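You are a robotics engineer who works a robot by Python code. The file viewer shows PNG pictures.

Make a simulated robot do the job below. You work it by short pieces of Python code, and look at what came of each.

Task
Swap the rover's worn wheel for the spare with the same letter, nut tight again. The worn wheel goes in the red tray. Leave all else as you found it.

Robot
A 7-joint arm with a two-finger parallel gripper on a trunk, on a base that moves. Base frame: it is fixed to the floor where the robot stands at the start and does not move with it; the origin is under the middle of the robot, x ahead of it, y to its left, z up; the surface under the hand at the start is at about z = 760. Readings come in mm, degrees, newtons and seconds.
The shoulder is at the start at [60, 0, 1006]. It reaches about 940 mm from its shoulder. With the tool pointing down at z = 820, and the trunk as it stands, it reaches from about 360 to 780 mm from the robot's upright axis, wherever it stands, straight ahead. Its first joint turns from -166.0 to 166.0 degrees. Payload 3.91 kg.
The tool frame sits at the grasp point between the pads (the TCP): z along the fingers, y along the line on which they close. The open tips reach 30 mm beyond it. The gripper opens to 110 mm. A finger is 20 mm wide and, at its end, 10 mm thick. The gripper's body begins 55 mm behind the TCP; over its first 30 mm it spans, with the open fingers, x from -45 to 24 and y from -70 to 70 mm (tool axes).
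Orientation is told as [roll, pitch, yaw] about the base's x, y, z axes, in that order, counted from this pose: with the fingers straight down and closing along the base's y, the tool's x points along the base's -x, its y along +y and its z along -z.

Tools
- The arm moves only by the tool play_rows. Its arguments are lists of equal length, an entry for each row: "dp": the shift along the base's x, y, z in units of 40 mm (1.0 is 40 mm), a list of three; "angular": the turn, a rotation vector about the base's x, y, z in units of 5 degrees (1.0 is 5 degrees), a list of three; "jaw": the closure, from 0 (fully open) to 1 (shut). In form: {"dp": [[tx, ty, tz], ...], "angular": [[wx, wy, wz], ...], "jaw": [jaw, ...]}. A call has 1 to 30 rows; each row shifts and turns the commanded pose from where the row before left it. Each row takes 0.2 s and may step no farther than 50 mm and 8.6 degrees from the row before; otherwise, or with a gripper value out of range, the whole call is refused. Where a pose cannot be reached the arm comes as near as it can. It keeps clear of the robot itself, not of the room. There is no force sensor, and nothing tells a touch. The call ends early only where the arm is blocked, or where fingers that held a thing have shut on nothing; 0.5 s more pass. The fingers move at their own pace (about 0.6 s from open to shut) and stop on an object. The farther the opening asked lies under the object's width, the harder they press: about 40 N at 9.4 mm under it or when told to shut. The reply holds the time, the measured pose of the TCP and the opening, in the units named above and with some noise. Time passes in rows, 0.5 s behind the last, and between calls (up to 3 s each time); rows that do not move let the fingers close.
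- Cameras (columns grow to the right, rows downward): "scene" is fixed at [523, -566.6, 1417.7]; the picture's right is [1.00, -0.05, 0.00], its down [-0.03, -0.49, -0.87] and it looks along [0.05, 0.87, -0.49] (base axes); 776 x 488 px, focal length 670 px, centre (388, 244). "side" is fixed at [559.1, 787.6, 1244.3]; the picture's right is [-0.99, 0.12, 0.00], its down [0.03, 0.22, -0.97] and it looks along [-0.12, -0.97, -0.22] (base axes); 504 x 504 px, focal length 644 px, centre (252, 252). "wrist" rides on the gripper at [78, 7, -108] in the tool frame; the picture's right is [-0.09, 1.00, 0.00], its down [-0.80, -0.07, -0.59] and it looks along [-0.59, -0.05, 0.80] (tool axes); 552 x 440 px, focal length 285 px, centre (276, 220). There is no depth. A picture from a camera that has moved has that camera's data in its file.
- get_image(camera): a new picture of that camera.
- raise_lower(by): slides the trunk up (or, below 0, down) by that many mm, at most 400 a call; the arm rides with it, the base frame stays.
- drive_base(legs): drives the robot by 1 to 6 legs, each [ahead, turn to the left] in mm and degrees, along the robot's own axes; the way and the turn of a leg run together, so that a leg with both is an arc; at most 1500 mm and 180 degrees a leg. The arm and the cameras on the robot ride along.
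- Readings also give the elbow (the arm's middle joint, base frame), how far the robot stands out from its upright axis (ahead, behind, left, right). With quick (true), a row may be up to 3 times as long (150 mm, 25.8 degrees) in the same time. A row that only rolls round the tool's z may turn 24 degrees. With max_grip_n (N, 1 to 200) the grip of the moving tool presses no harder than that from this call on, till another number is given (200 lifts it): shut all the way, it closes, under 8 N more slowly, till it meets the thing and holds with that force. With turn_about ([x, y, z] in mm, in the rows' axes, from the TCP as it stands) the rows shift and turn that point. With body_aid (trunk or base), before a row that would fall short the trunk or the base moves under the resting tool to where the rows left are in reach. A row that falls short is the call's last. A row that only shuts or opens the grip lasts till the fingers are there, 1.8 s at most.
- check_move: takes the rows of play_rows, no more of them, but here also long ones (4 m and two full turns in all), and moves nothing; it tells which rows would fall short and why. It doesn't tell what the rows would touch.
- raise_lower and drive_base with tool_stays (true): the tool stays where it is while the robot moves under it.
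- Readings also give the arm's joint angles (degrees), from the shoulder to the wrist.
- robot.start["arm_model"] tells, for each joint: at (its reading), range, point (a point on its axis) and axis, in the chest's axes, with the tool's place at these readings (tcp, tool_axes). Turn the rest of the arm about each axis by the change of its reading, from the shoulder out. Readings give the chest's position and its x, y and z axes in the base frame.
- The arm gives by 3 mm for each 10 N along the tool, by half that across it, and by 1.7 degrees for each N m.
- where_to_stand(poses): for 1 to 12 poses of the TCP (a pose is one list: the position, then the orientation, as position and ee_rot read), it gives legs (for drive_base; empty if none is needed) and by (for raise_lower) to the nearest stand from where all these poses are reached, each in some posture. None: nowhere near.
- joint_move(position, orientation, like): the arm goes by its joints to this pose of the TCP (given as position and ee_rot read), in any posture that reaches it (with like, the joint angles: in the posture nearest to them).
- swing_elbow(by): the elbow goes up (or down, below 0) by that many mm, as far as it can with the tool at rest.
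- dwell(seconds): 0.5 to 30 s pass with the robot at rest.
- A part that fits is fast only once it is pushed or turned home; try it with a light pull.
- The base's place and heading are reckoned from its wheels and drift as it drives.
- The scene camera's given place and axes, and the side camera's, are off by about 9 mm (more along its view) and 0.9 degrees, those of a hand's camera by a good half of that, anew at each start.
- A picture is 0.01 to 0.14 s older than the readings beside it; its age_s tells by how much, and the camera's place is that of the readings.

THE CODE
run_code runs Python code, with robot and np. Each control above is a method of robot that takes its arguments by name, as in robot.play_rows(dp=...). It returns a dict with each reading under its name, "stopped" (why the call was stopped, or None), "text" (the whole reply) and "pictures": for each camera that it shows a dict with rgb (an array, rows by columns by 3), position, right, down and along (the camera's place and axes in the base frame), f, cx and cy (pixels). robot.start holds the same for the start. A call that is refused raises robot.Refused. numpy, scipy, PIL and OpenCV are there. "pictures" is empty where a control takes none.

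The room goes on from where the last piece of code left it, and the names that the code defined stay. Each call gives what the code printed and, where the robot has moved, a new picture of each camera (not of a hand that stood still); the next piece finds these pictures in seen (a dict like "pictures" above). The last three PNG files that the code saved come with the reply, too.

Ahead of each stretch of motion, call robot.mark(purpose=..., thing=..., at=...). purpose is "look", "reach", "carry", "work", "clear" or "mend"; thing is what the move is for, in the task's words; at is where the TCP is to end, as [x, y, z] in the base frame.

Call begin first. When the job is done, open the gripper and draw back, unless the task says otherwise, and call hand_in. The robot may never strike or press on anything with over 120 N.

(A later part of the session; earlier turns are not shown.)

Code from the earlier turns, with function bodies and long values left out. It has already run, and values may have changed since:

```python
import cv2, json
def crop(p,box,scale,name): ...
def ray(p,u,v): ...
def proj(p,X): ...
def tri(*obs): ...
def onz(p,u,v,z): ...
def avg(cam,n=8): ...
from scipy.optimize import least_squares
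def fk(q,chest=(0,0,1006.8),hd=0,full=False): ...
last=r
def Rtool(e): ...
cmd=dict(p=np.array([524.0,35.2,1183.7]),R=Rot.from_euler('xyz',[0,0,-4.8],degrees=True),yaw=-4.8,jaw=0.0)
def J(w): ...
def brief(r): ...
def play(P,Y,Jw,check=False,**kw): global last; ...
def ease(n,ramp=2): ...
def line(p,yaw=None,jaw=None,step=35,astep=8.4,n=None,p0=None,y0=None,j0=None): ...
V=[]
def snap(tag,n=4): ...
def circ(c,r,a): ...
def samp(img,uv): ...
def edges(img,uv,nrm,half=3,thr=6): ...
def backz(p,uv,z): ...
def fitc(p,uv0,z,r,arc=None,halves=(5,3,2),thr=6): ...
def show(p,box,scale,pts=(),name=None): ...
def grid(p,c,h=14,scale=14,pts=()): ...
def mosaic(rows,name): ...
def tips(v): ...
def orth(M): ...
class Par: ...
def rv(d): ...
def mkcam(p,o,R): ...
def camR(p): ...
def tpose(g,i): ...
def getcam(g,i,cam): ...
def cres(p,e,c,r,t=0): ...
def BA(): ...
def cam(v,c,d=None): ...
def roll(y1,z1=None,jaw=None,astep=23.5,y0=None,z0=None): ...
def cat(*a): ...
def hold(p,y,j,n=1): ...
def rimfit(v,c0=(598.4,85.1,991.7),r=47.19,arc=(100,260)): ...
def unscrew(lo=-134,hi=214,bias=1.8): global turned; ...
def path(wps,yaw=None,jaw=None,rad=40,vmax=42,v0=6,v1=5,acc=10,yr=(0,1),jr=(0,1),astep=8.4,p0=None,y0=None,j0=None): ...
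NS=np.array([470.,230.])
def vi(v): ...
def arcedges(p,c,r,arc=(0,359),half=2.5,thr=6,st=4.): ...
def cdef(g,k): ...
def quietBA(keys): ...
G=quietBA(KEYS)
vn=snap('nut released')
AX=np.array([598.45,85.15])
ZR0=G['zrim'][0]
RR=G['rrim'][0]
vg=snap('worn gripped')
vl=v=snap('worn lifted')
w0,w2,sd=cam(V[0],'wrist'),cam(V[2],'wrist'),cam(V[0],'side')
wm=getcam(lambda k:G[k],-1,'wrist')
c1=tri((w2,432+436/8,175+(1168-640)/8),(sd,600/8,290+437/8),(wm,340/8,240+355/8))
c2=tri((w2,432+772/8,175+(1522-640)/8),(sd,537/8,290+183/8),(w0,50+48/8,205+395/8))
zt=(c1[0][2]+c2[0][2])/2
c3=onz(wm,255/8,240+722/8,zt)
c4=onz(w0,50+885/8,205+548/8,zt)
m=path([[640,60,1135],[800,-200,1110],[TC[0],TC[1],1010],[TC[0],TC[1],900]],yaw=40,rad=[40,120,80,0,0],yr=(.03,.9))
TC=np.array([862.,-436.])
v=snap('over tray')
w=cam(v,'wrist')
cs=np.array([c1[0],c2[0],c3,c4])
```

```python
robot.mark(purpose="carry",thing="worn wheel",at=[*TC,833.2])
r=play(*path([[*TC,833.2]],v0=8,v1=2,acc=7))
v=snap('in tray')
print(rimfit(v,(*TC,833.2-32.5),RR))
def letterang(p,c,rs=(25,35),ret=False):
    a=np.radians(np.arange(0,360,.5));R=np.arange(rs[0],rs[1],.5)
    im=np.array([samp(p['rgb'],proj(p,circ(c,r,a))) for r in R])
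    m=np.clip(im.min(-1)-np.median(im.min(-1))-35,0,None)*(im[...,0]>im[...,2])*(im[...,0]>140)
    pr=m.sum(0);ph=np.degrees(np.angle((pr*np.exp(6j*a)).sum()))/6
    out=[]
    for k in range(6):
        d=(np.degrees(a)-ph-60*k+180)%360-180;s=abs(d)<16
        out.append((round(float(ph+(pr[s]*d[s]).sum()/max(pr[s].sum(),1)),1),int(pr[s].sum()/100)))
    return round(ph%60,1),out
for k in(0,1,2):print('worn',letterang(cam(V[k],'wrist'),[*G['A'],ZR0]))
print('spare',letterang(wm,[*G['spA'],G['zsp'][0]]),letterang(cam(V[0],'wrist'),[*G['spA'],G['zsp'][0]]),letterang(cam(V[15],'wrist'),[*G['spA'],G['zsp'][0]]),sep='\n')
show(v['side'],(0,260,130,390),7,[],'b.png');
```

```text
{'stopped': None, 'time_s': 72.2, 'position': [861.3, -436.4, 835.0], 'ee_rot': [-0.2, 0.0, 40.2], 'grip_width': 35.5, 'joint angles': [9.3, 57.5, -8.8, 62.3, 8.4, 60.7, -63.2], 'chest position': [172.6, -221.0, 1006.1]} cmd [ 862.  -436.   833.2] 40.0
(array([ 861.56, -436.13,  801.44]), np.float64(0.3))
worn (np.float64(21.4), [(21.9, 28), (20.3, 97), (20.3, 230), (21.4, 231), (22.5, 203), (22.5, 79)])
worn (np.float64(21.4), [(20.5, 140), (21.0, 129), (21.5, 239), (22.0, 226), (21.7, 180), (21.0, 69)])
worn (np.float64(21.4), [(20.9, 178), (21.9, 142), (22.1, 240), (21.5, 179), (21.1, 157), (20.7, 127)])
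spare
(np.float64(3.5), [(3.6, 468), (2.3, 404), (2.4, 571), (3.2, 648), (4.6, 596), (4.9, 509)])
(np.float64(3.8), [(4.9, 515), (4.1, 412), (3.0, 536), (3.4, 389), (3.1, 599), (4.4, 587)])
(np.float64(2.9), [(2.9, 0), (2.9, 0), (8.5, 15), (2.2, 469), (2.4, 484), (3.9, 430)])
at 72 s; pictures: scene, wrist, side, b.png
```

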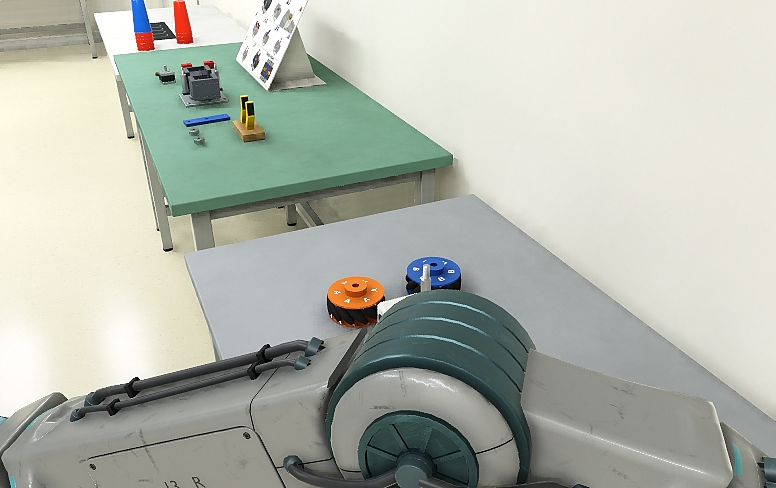

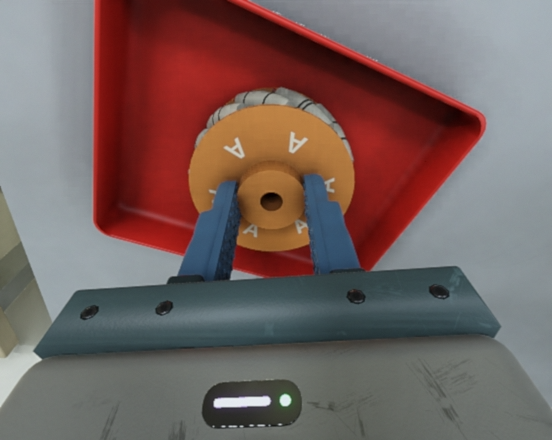

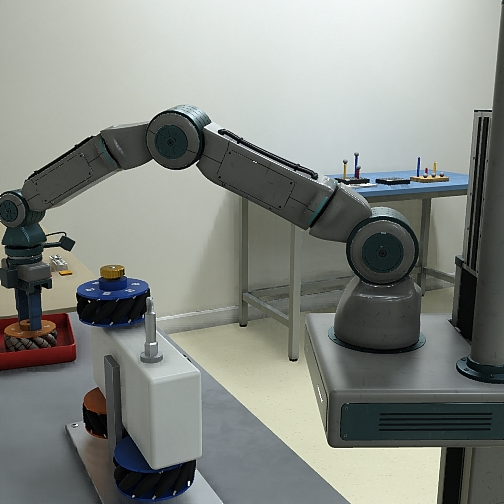

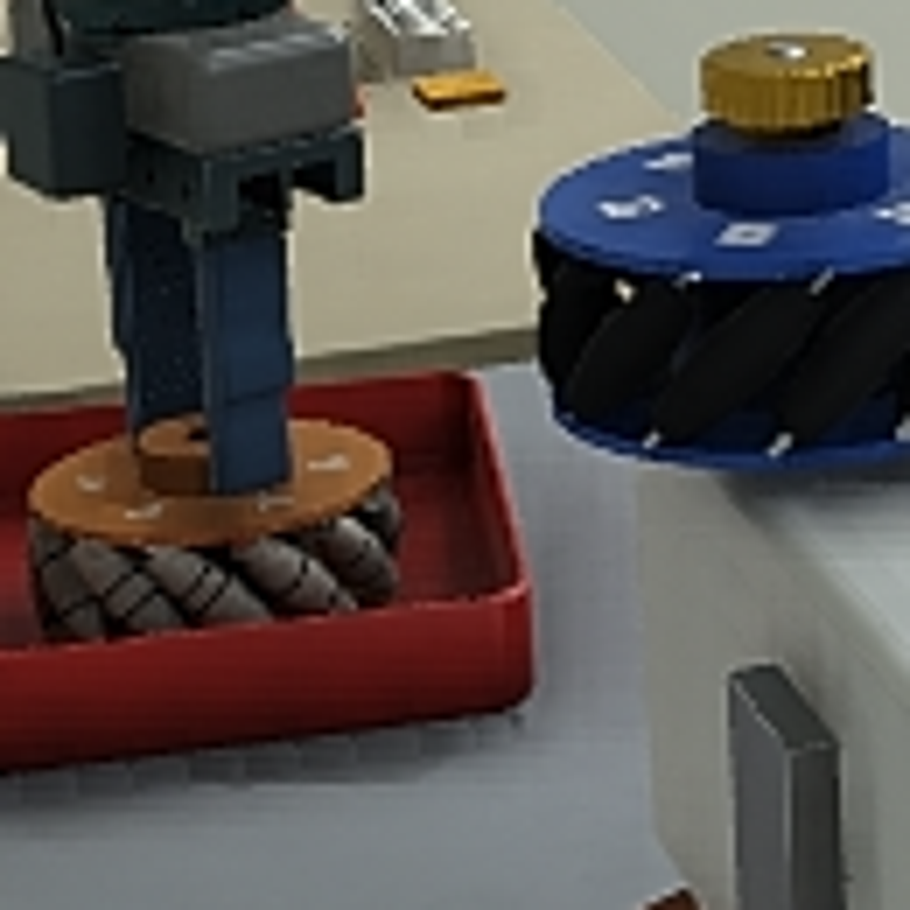

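```python
robot.mark(purpose="clear",thing="worn wheel",at=[*TC,833.2])
r=play(*hold(cmd['p'],cmd['yaw'],J(56)))
v=snap('worn released');print(rimfit(v,(*TC,801),RR))
SP=G['spA'].copy()
m=path([[*TC,920],[780,-240,1112],[585,205,1105],[*SP,960],[*SP,868]],yaw=92,rad=[60,110,110,60,0,0],yr=(.06,.92),vmax=48,acc=12)
print(len(m[0]),np.c_[m].round(0).tolist());c=play(*m,check=True)
assert 'every row' in c['text']
robot.mark(purpose="reach",thing="spare wheel A",at=[*SP,831])
r=play(*m)
v=snap('over spare')
print(rimfit(v,(*SP,799),RR),letterang(cam(v,'wrist'),[*SP,799]))
show(v['wrist'],(170,60,370,260),5,[],'a.png');show(v['side'],(0,260,180,390),6,[],'b.png');
```

```text
{'stopped': None, 'time_s': 72.7, 'position': [861.7, -436.5, 835.1], 'ee_rot': [-0.3, 0.0, 40.2], 'grip_width': 56.0, 'joint angles': [9.3, 57.5, -8.8, 62.3, 8.4, 60.6, -63.2], 'chest position': [172.6, -221.1, 1006.1]} cmd [ 862.  -436.   833.2] 40.0
(array([ 861.51, -436.06,  802.54]), np.float64(0.27))
30 [[862.0, -436.0, 843.0, 40.0, 0.0], [862.0, -436.0, 859.0, 40.0, 0.0], [861.0, -434.0, 882.0, 40.0, 0.0], [858.0, -427.0, 911.0, 41.0, 0.0], [851.0, -410.0, 943.0, 42.0, 0.0], [839.0, -382.0, 973.0, 45.0, 0.0], [826.0, -350.0, 1005.0, 47.0, 0.0], [812.0, -318.0, 1036.0, 50.0, 0.0], [798.0, -284.0, 1065.0, 52.0, 0.0], [782.0, -246.0, 1087.0, 55.0, 0.0], [765.0, -206.0, 1102.0, 57.0, 0.0], [746.0, -164.0, 1110.0, 60.0, 0.0], [728.0, -121.0, 1110.0, 62.0, 0.0], [709.0, -78.0, 1109.0, 64.0, 0.0], [690.0, -35.0, 1109.0, 67.0, 0.0], [672.0, 7.0, 1108.0, 69.0, 0.0], [653.0, 50.0, 1107.0, 72.0, 0.0], [634.0, 93.0, 1107.0, 74.0, 0.0], [615.0, 136.0, 1104.0, 77.0, 0.0], [597.0, 178.0, 1096.0, 79.0, 0.0], [579.0, 218.0, 1080.0, 82.0, 0.0], [563.0, 255.0, 1058.0, 84.0, 0.0], [548.0, 290.0, 1030.0, 87.0, 0.0],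 [533.0, 323.0, 1001.0, 89.0, 0.0], [522.0, 350.0, 971.0, 91.0, 0.0], [516.0, 364.0, 940.0, 92.0, 0.0], [513.0, 369.0, 912.0, 92.0, 0.0], [513.0, 369.0, 891.0, 92.0, 0.0], [513.0, 369.0, 876.0, 92.0, 0.0], [513.0, 369.0, 868.0, 92.0, 0.0]]
every row is in reach
{'stopped': None, 'time_s': 79.2, 'position': [513.1, 369.1, 869.4], 'ee_rot': [0.2, 0.1, 92.4], 'grip_width': 56.0, 'joint angles': [-62.5, 54.3, 13.9, 63.5, -12.4, 63.6, -20.8], 'chest position': [172.5, -220.9, 1006.5]} cmd [513.2  369.33 868.  ] 92.0
(array([512.94, 369.89, 797.86]), np.float64(0.15)) (np.float64(3.2), [(4.3, 548), (4.1, 420), (3.2, 487), (2.3, 544), (2.2, 513), (3.3, 545)])
at 79 s; pictures: scene, wrist, side, a.png, b.png
```

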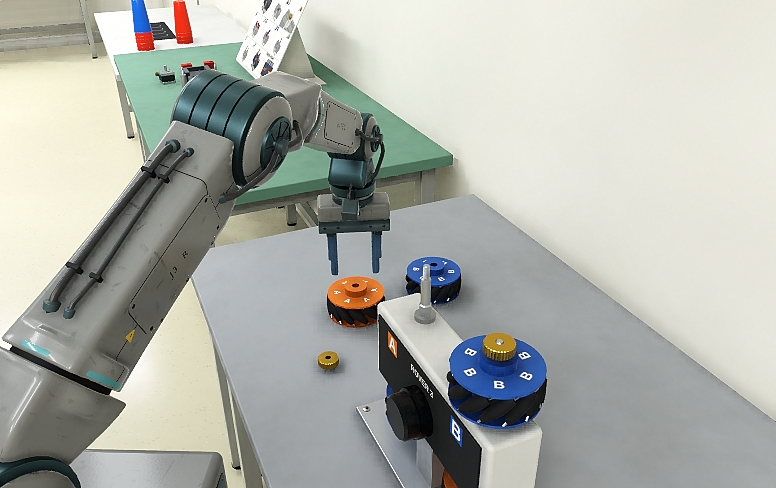

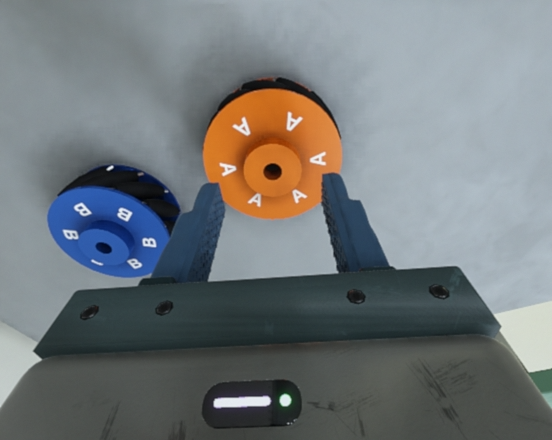

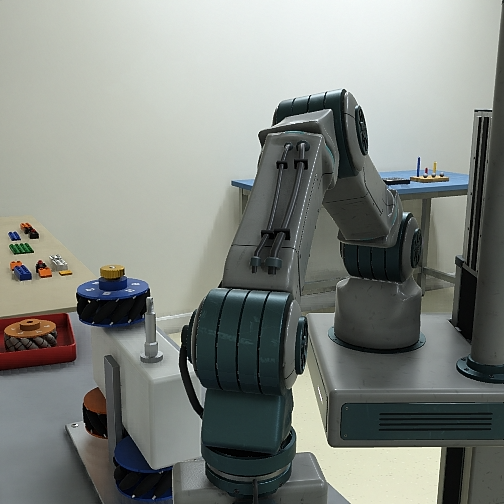

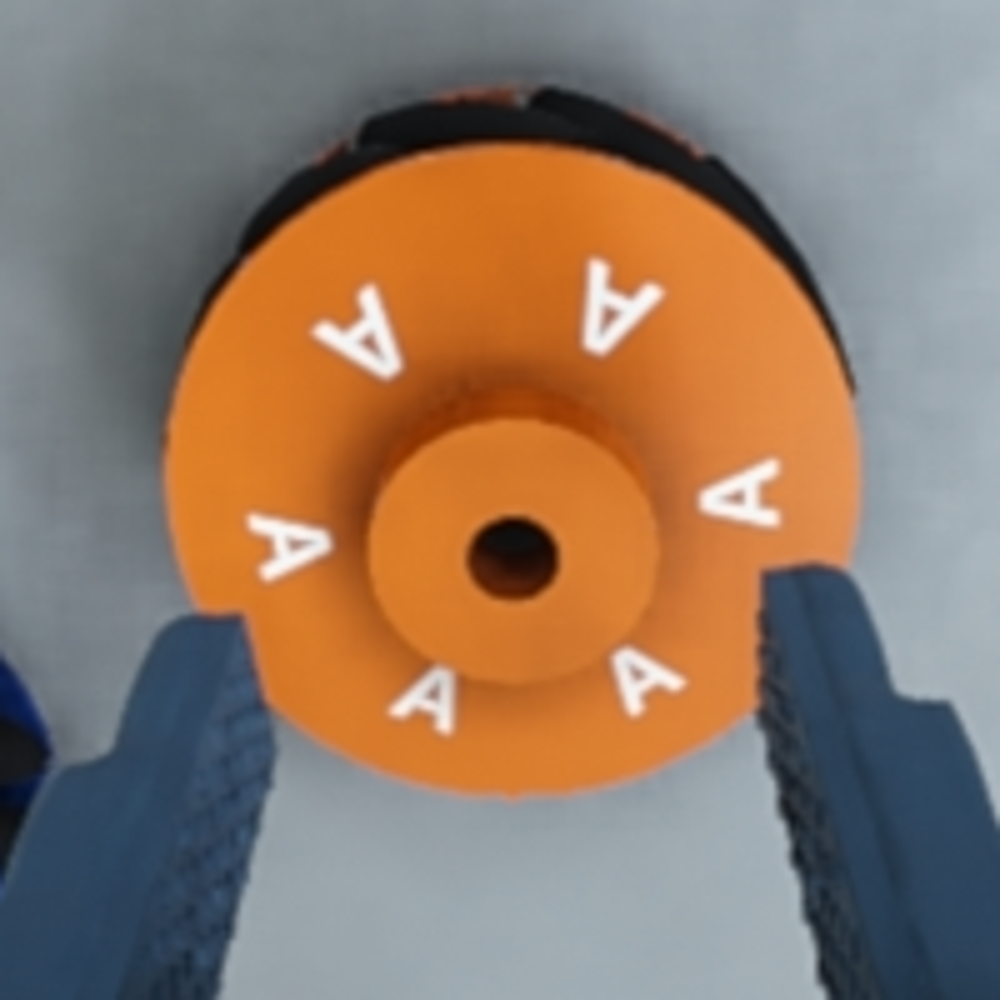

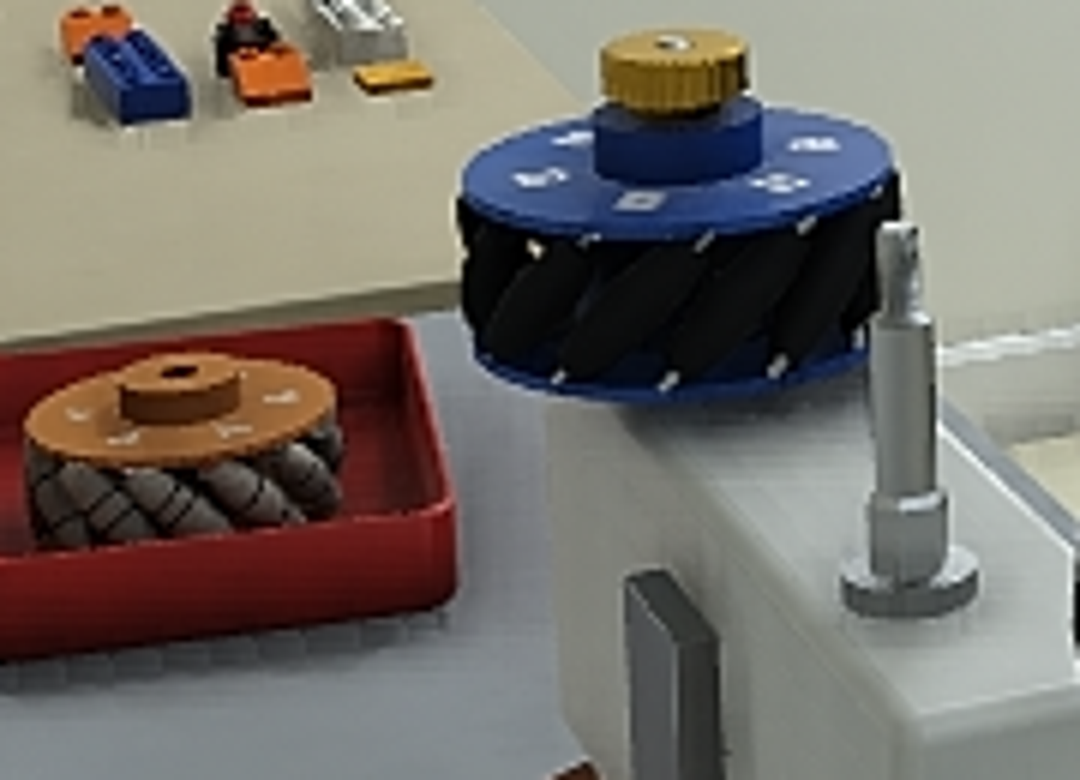

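```python
SP=np.array([513.05,370.0])
robot.mark(purpose="reach",thing="spare wheel A",at=[*SP,830.3])
m=path([[*SP,830.3]],jaw=J(48),v0=8,v1=2,acc=7)
r=play(*cat(m,hold([*SP,830.3],92,1.0)))
vs=v=snap('spare gripped')
def inhand(v):
    f=rimfit(v,(*v['cmd'][:2],v['cmd'][2]-32.3),RR)[0];w=cam(v,'wrist')
    c,rr,e,q=fitc(w,proj(w,f+[0,0,12]),f[2]+12,6.2,halves=(3,2))
    Rt=Rtool([0,0,v['yaw']]);la=letterang(w,f)
    print(v['tag'],'rim',(Rt.T@(f-v['cmd'])).round(2),'hole',(Rt.T@(c-v['cmd'])).round(2),round(rr,2),'letters',[(round((x-v['yaw'])%60,1),n) for x,n in la[1]])
for u in(vg,vl,vs):inhand(u)
mosaic([[show(u['wrist'],(180,80,365,265),4) for u in(vl,vs)]],'a.png')
```

```text
{'stopped': None, 'time_s': 81.3, 'position': [513.2, 369.5, 832.0], 'ee_rot': [0.1, 0.1, 92.3], 'grip_width': 37.4, 'joint angles': [-62.7, 57.3, 13.5, 64.3, -13.0, 59.8, -20.4], 'chest position': [172.6, -220.7, 1006.5]} cmd [513.05 370.   830.3 ] 92.0
worn gripped rim [ 0.2   0.37 32.11] hole [ 0.62 -0.16 20.11] 5.98 letters [(25.5, 0), (31.1, 106), (29.9, 146), (31.2, 92), (31.2, 176), (31.7, 183)]
worn lifted rim [ 0.11  0.23 32.57] hole [-9.000e-02  2.000e-02  2.057e+01] 6.07 letters [(26.0, 0), (31.5, 79), (29.9, 109), (30.8, 77), (30.8, 135), (31.6, 149)]
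spare gripped rim [ 0.69  0.1  31.89] hole [ 0.29  0.08 19.89] 6.08 letters [(26.8, 10), (31.5, 303), (30.4, 382), (31.3, 103), (30.5, 405), (31.7, 407)]
at 81 s; pictures: scene, wrist, side, a.png
```

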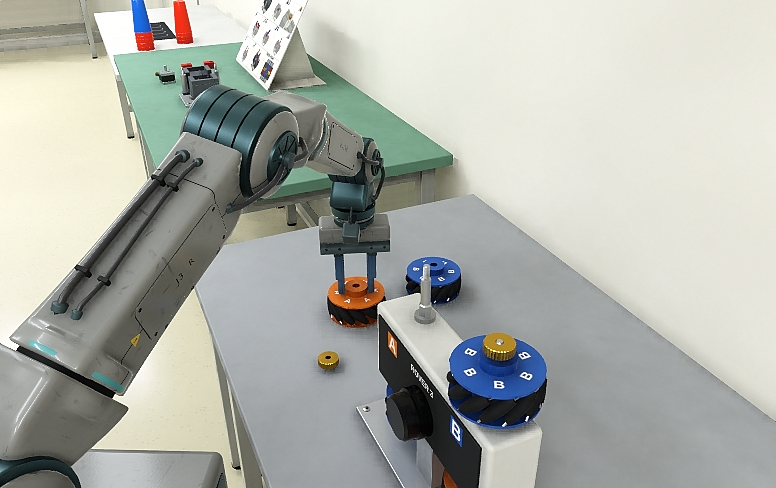

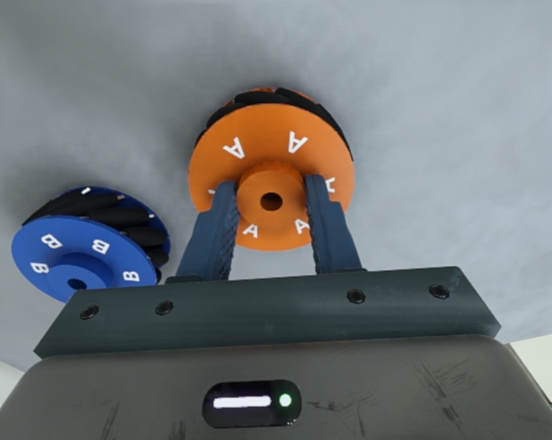

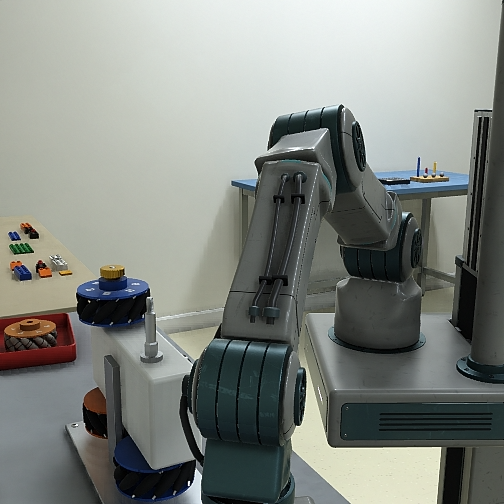

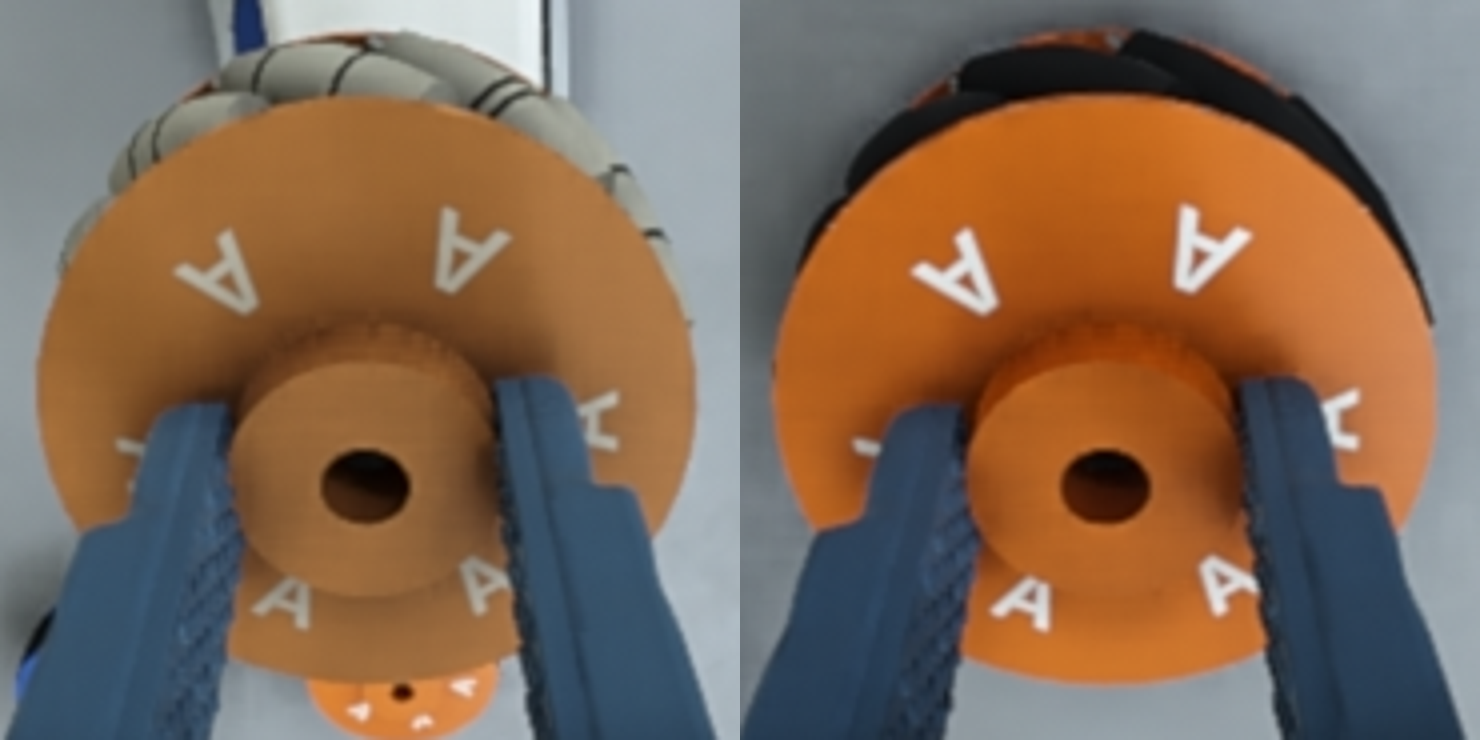

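```python
m=path([[*SP,930],[552,240,1125],[*AX,1135],[*AX,1108]],yaw=110,rad=[60,80,25,0,0],yr=(.1,.85),v0=4,v1=3,acc=8,vmax=38)
print(len(m[0]),np.c_[m].round(0).tolist());c=play(*m,check=True)
assert 'every row' in c['text']
robot.mark(purpose="carry",thing="spare wheel A",at=[*AX,1022])
r=play(*m)
v=snap('spare over axle')
inhand(v)
def shift(a,b,box,mask=None):
    f=lambda p:cv2.GaussianBlur(cv2.cvtColor(p['rgb'],cv2.COLOR_RGB2GRAY).astype(np.float32),(0,0),.7)
    A=f(a)[box[1]:box[3],box[0]:box[2]];W=np.array([[1,0,box[0]],[0,1,box[1]]],np.float32)
    cc,W=cv2.findTransformECC(A,f(b),W,cv2.MOTION_TRANSLATION,(3,200,1e-6),None,1);return (W[:,2]-box[:2]).round(2),round(cc,3)
print('side',shift(vl['side'],v['side'],(108,180,185,240)),'scene',shift(vl['scene'],v['scene'],(375,110,480,190)),'wrist',shift(vl['wrist'],v['wrist'],(210,5,355,75)))
mosaic([[show(u['side'],(90,220,210,340),6) for u in(vl,v)],[show(u['scene'],(370,190,490,310),6) for u in(vl,v)]],'a.png')
```

```text
20 [[513.0, 370.0, 837.0, 92.0, 1.0], [513.0, 370.0, 848.0, 92.0, 1.0], [513.0, 370.0, 864.0, 92.0, 1.0], [513.0, 370.0, 884.0, 92.0, 1.0], [514.0, 366.0, 909.0, 93.0, 1.0], [517.0, 358.0, 938.0, 95.0, 1.0], [521.0, 344.0, 969.0, 96.0, 1.0], [527.0, 324.0, 1000.0, 98.0, 1.0], [533.0, 303.0, 1030.0, 100.0, 1.0], [539.0, 283.0, 1061.0, 102.0, 1.0], [546.0, 259.0, 1089.0, 104.0, 1.0], [555.0, 230.0, 1111.0, 105.0, 1.0], [565.0, 197.0, 1124.0, 107.0, 1.0], [574.0, 165.0, 1130.0, 109.0, 1.0], [583.0, 138.0, 1132.0, 110.0, 1.0], [589.0, 115.0, 1133.0, 110.0, 1.0], [595.0, 97.0, 1132.0, 110.0, 1.0], [598.0, 87.0, 1123.0, 110.0, 1.0], [598.0, 85.0, 1113.0, 110.0, 1.0], [598.0, 85.0, 1108.0, 110.0, 1.0]]
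every row is in reach
{'stopped': None, 'time_s': 85.8, 'position': [598.5, 83.7, 1111.2], 'ee_rot': [-0.1, -0.1, 110.1], 'grip_width': 37.4, 'joint angles': [-30.5, 14.8, 18.0, 90.2, -4.6, 75.7, -65.9], 'chest position': [172.7, -220.8, 1006.5]} cmd [ 598.45   85.15 1108.  ] 110.0
spare over axle rim [ 0.81  0.17 31.75] hole [ 0.39  0.1  19.75] 6.09 letters [(26.8, 12), (31.5, 257), (30.3, 320), (31.1, 98), (30.7, 363), (31.8, 372)]
side (array([0.17, 0.3 ]), 0.967) scene (array([ 0.59, -0.29]), 0.994) wrist (array([-1.25,  0.05]), 0.999)
at 86 s; pictures: scene, wrist, side, a.png
```

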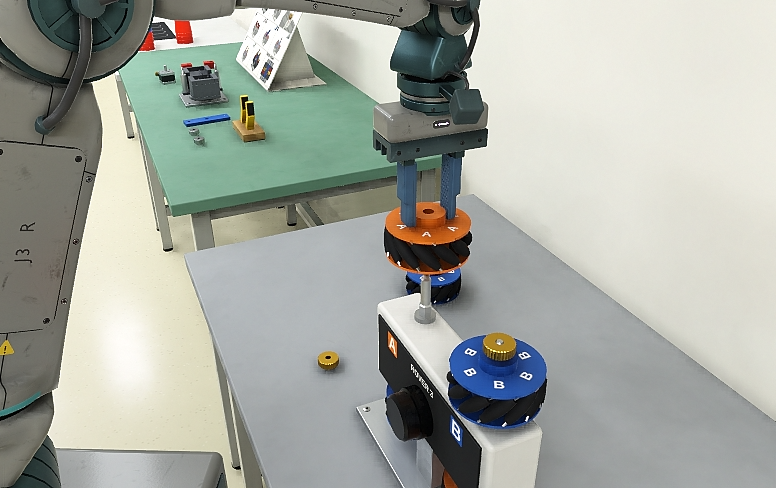

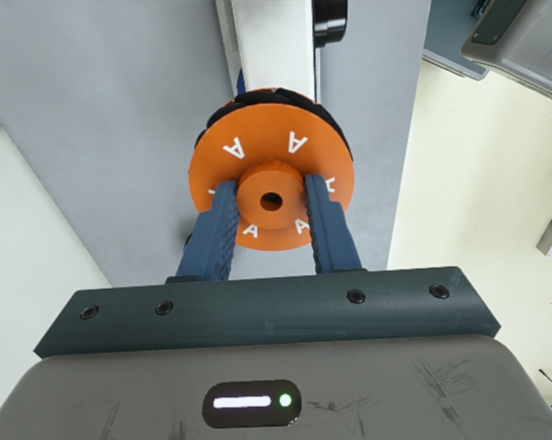

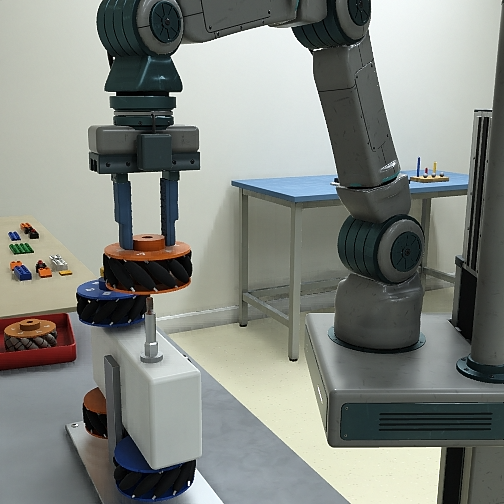

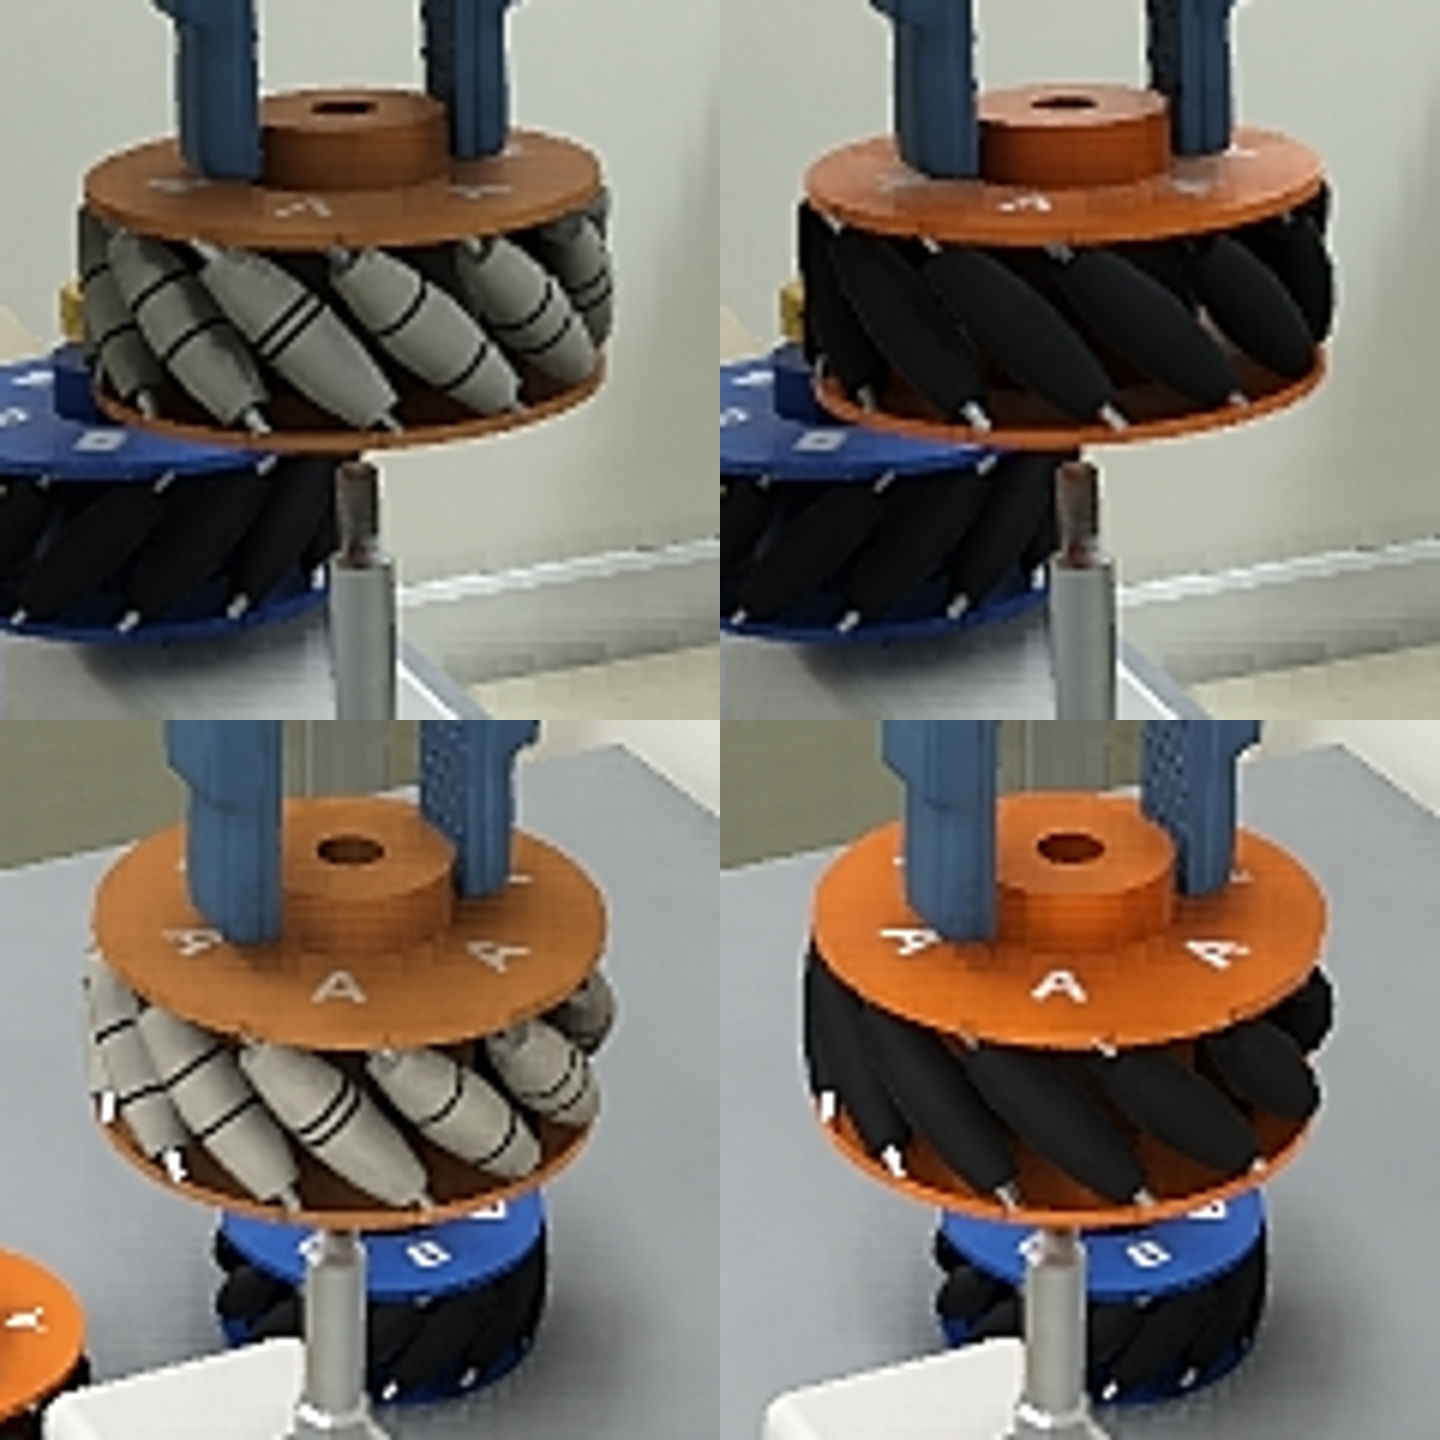

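```python
def rim3d(v,c0):
    ps=[cam(v,c) for c in('side','scene')];c=np.array(c0,float)
    for h in(2.5,1.5):
        es=[arcedges(p,c,RR,half=h) for p in ps]
        c=least_squares(lambda x:np.r_[cres(ps[0],es[0],x,RR,0),cres(ps[1],es[1],x,RR,2)],c,loss='cauchy',f_scale=.25).x
    return c.round(2)
ref=rim3d(V[15],[*AX,ZR0]);now=rim3d(v,[*AX,1078]);print(ref,rim3d(vl,[*AX,1077.5]),now)
d=np.clip((ref-now)[:2],-1,1)*.6;print(d)
robot.mark(purpose="carry",thing="spare wheel A",at=[*AX,1022])
r=play(*path([[*(AX+d),1098],[*(AX+d*.6),1048]],v0=3,v1=3,acc=3,vmax=6,rad=5))
v=snap('spare on shaft');inhand(v);print(rim3d(v,[*AX,last['position'][2]-31.9]))
mosaic([[show(v['side'],(90,260,210,380),6),show(v['scene'],(370,220,490,340),6)]],'a.png')
```

```text
[598.53  85.81 991.04] [ 599.15   85.01 1076.57] [ 599.03   85.31 1077.4 ]
[-0.3  0.3]
{'stopped': None, 'time_s': 88.4, 'position': [597.6, 86.6, 1049.7], 'ee_rot': [0.0, -0.1, 110.1], 'grip_width': 37.4, 'joint angles': [-32.9, 16.8, 15.2, 97.2, -4.6, 66.5, -65.7], 'chest position': [172.6, -220.8, 1006.0]} cmd [ 598.27   85.33 1048.  ] 110.0
spare on shaft rim [ 0.77  0.14 31.78] hole [ 0.39  0.1  19.78] 6.1 letters [(26.8, 12), (31.4, 278), (30.4, 354), (31.0, 106), (30.6, 392), (31.7, 392)]
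[ 598.72   85.83 1017.05]
at 88 s; pictures: scene, wrist, side, a.png
```

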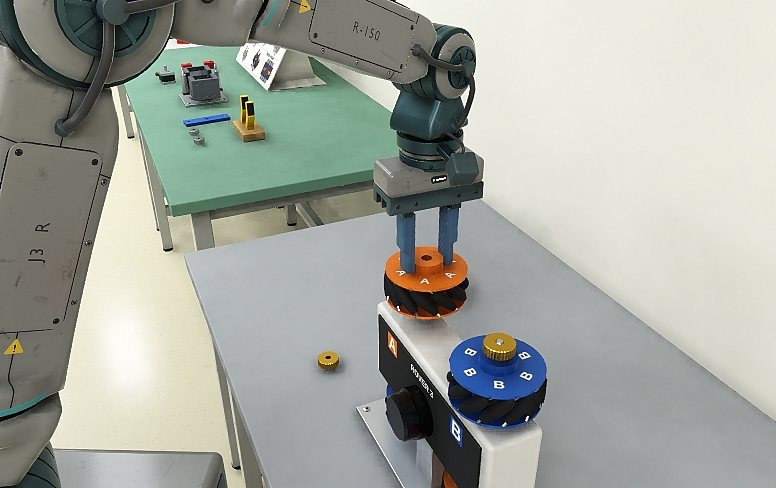

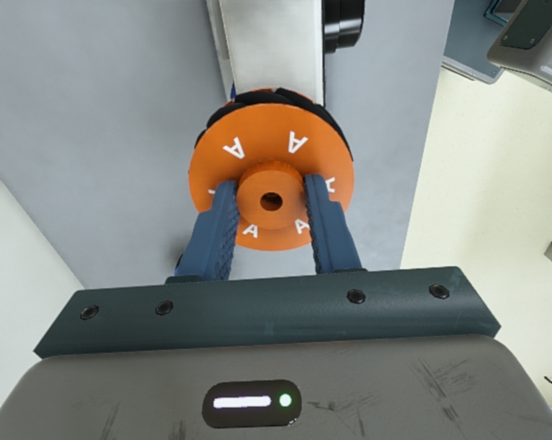

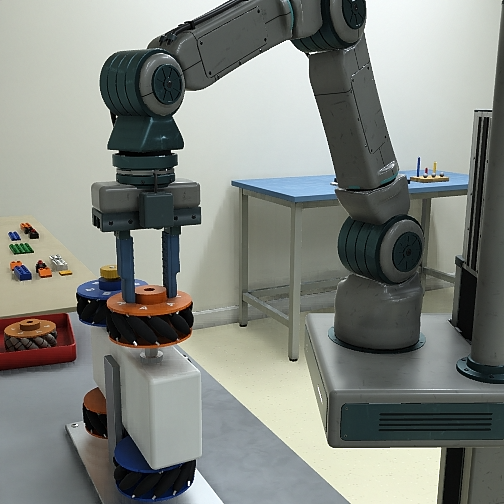

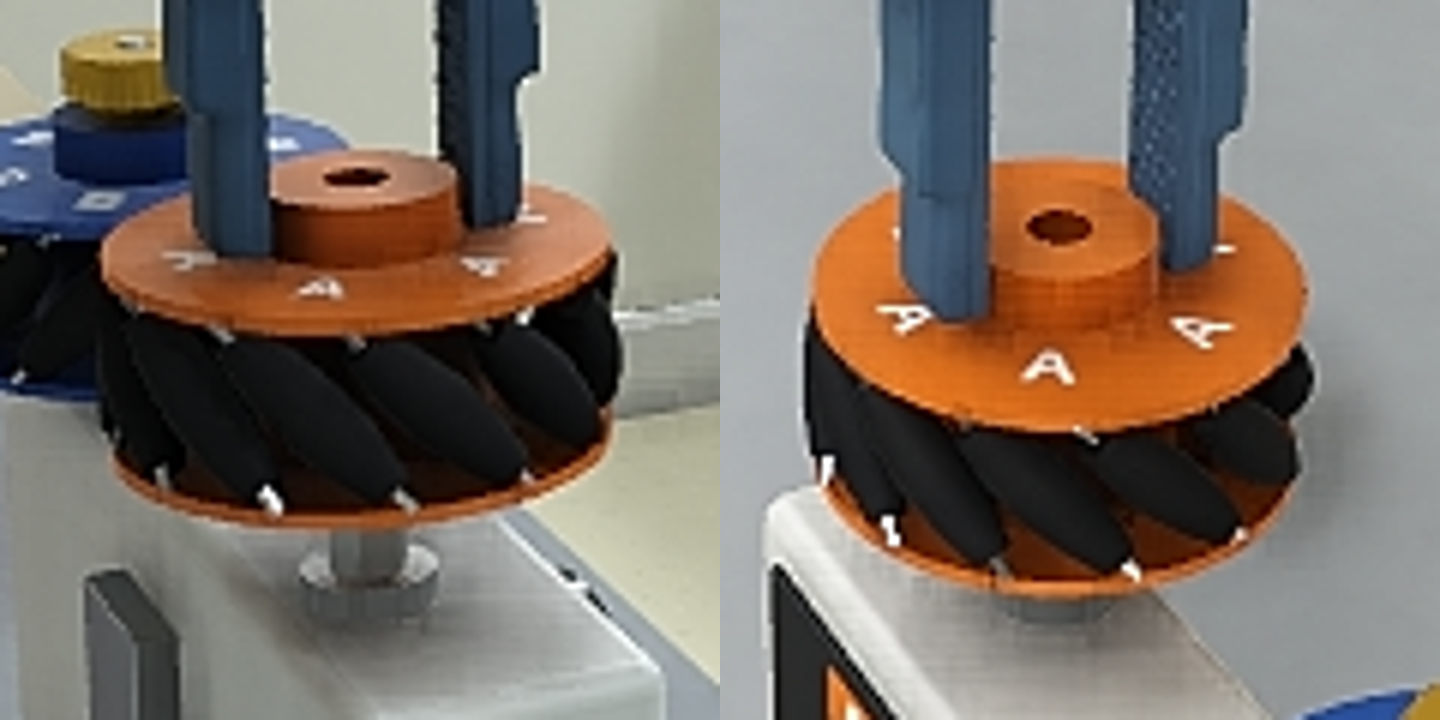

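```python
robot.mark(purpose="work",thing="spare wheel A",at=[*AX,1022])
r=play(*path([[*cmd['p'][:2],1019.5]],v0=4,v1=2,acc=3,vmax=5))
v=snap('spare seated');inhand(v);print(ref,rim3d(v,[*AX,last['position'][2]-31.9]))
mosaic([[show(u['side'],(100,280,200,380),6),show(u['wrist'],(222,150,322,250),6)] for u in(vg,v)],'a.png')
```

```text
{'stopped': None, 'time_s': 89.9, 'position': [597.5, 84.6, 1022.2], 'ee_rot': [0.0, 0.0, 110.1], 'grip_width': 37.4, 'joint angles': [-33.0, 18.2, 15.1, 99.8, -5.2, 62.6, -65.2], 'chest position': [172.4, -221.0, 1006.1]} cmd [ 598.27   85.33 1019.5 ] 110.0
spare seated rim [ 0.74  0.15 31.85] hole [ 0.54  0.12 19.85] 6.21 letters [(26.8, 12), (31.4, 273), (30.3, 351), (30.9, 106), (30.6, 384), (31.8, 386)]
[598.53  85.81 991.04] [598.64  85.58 990.86]
at 90 s; pictures: scene, wrist, side, a.png
```

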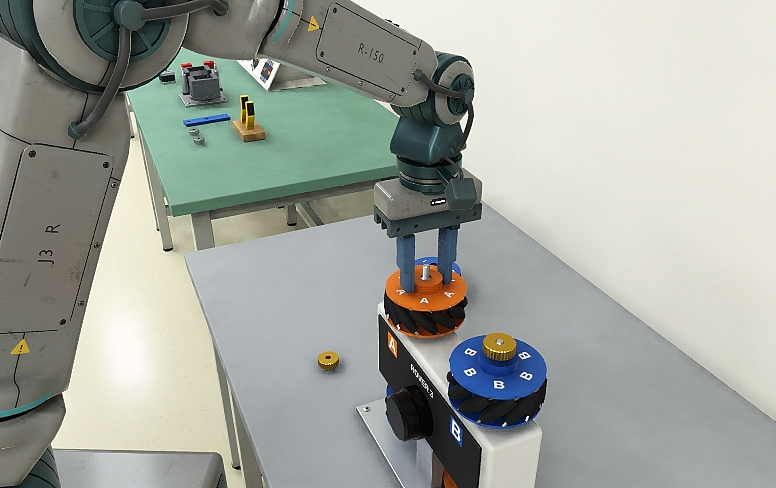

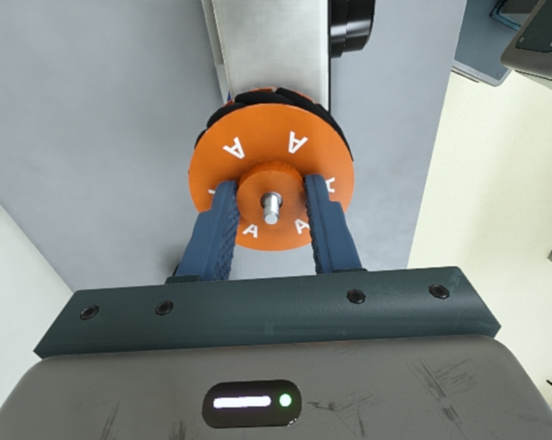

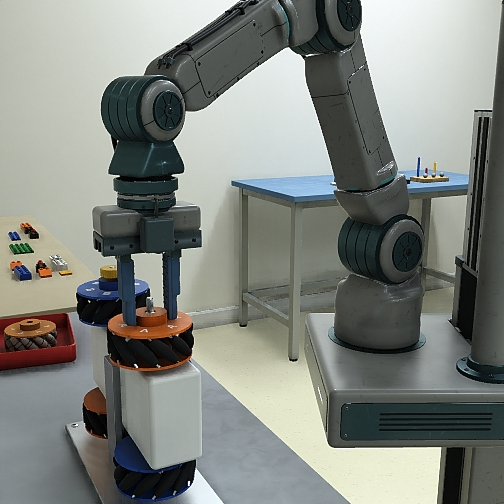

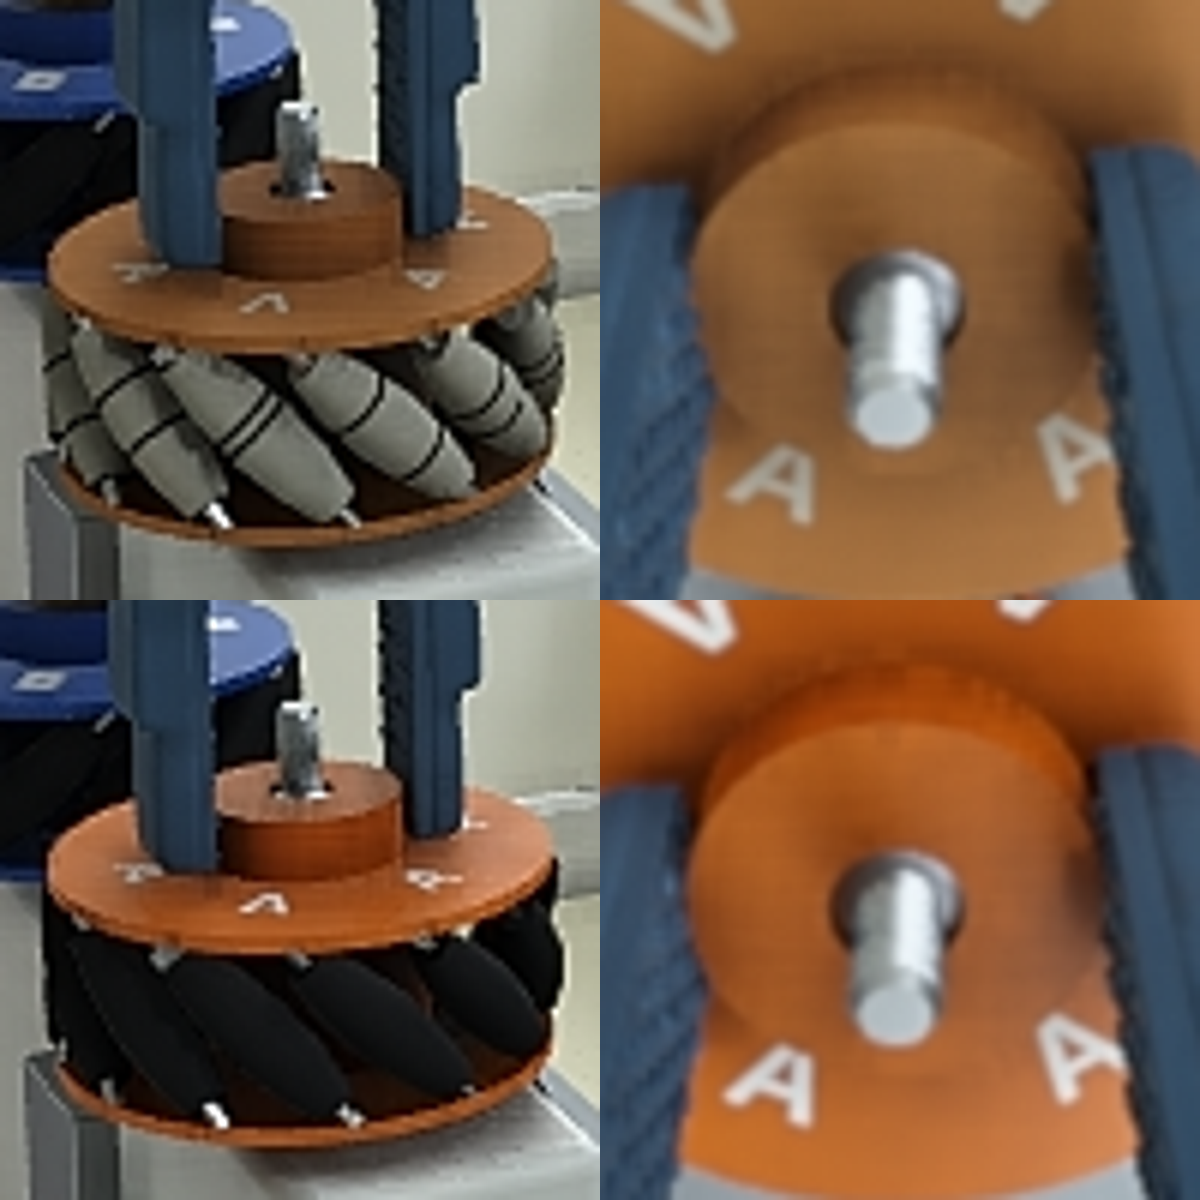

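```python
def nutin(v,dz=18.8):
    w=cam(v,'wrist');c0=v['cmd']-[0,0,dz];Rt=Rtool([0,0,v['yaw']])
    c,rr,e,q=fitc(w,proj(w,c0),c0[2],4.7,halves=(4,2));c2,r2,e,q=fitc(w,proj(w,c),c0[2],15.7,halves=(2.5,2))
    print(v['tag'],'hole',(Rt.T@(c-v['cmd'])).round(2),round(rr,2),'rim',(Rt.T@(c2-v['cmd'])).round(2),round(r2,2),'world',c.round(2));return c
for u in(V[14],V[16],vn):nutin(u)
robot.mark(purpose="clear",thing="spare wheel A",at=[*AX,1022.4])
p=np.r_[cmd['p'][:2],1022.4]
r=play(*cat(hold(p,110,1.0),hold(p,110,J(52))))
m=path([[*AX,1085],[500,196,1070],[*NS,950],[*NS,793]],yaw=160,rad=[35,60,60,0,0],yr=(.1,.6),v1=2)
c=play(*m,check=True);assert 'every row' in c['text']
robot.mark(purpose="reach",thing="nut",at=[*NS,793])
r=play(*m)
v=snap('at nut on table');nutin(v)
mosaic([[show(u['wrist'],(212,140,332,260),6) for u in(vn,v)]],'a.png')
```

```text
1726 deg hole [-0.08  0.06 18.8 ] 4.01 rim [ 0.6   0.05 18.8 ] 15.47 world [ 598.36   85.   1025.29]
nut on table hole [-0.05  0.08 18.8 ] 3.96 rim [1.00e-02 6.00e-02 1.88e+01] 15.22 world [469.93 229.95 773.5 ]
nut released hole [-0.64  1.03 18.8 ] 3.95 rim [-0.56  0.98 18.8 ] 15.08 world [469.05 229.25 773.5 ]
{'stopped': None, 'time_s': 90.6, 'position': [598.1, 85.2, 1023.9], 'ee_rot': [0.0, 0.0, 110.1], 'grip_width': 52.2, 'joint angles': [-32.9, 18.2, 15.1, 99.9, -5.2, 62.7, -65.3], 'chest position': [172.6, -220.9, 1006.0]} cmd [ 598.27   85.33 1022.4 ] 110.0
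every row is in reach
{'stopped': None, 'time_s': 94.6, 'position': [471.1, 229.3, 793.0], 'ee_rot': [0.1, -0.1, 160.2], 'grip_width': 52.2, 'joint angles': [-51.7, 43.8, 20.7, 103.1, -23.6, 37.5, -78.9], 'chest position': [172.6, -220.9, 1006.4]} cmd [470. 230. 793.] 160.0
at nut on table hole [-0.75  1.48 18.8 ] 3.95 rim [-0.68  1.44 18.8 ] 15.03 world [468.79 228.87 774.2 ]
at 95 s; pictures: scene, wrist, side, a.png
```

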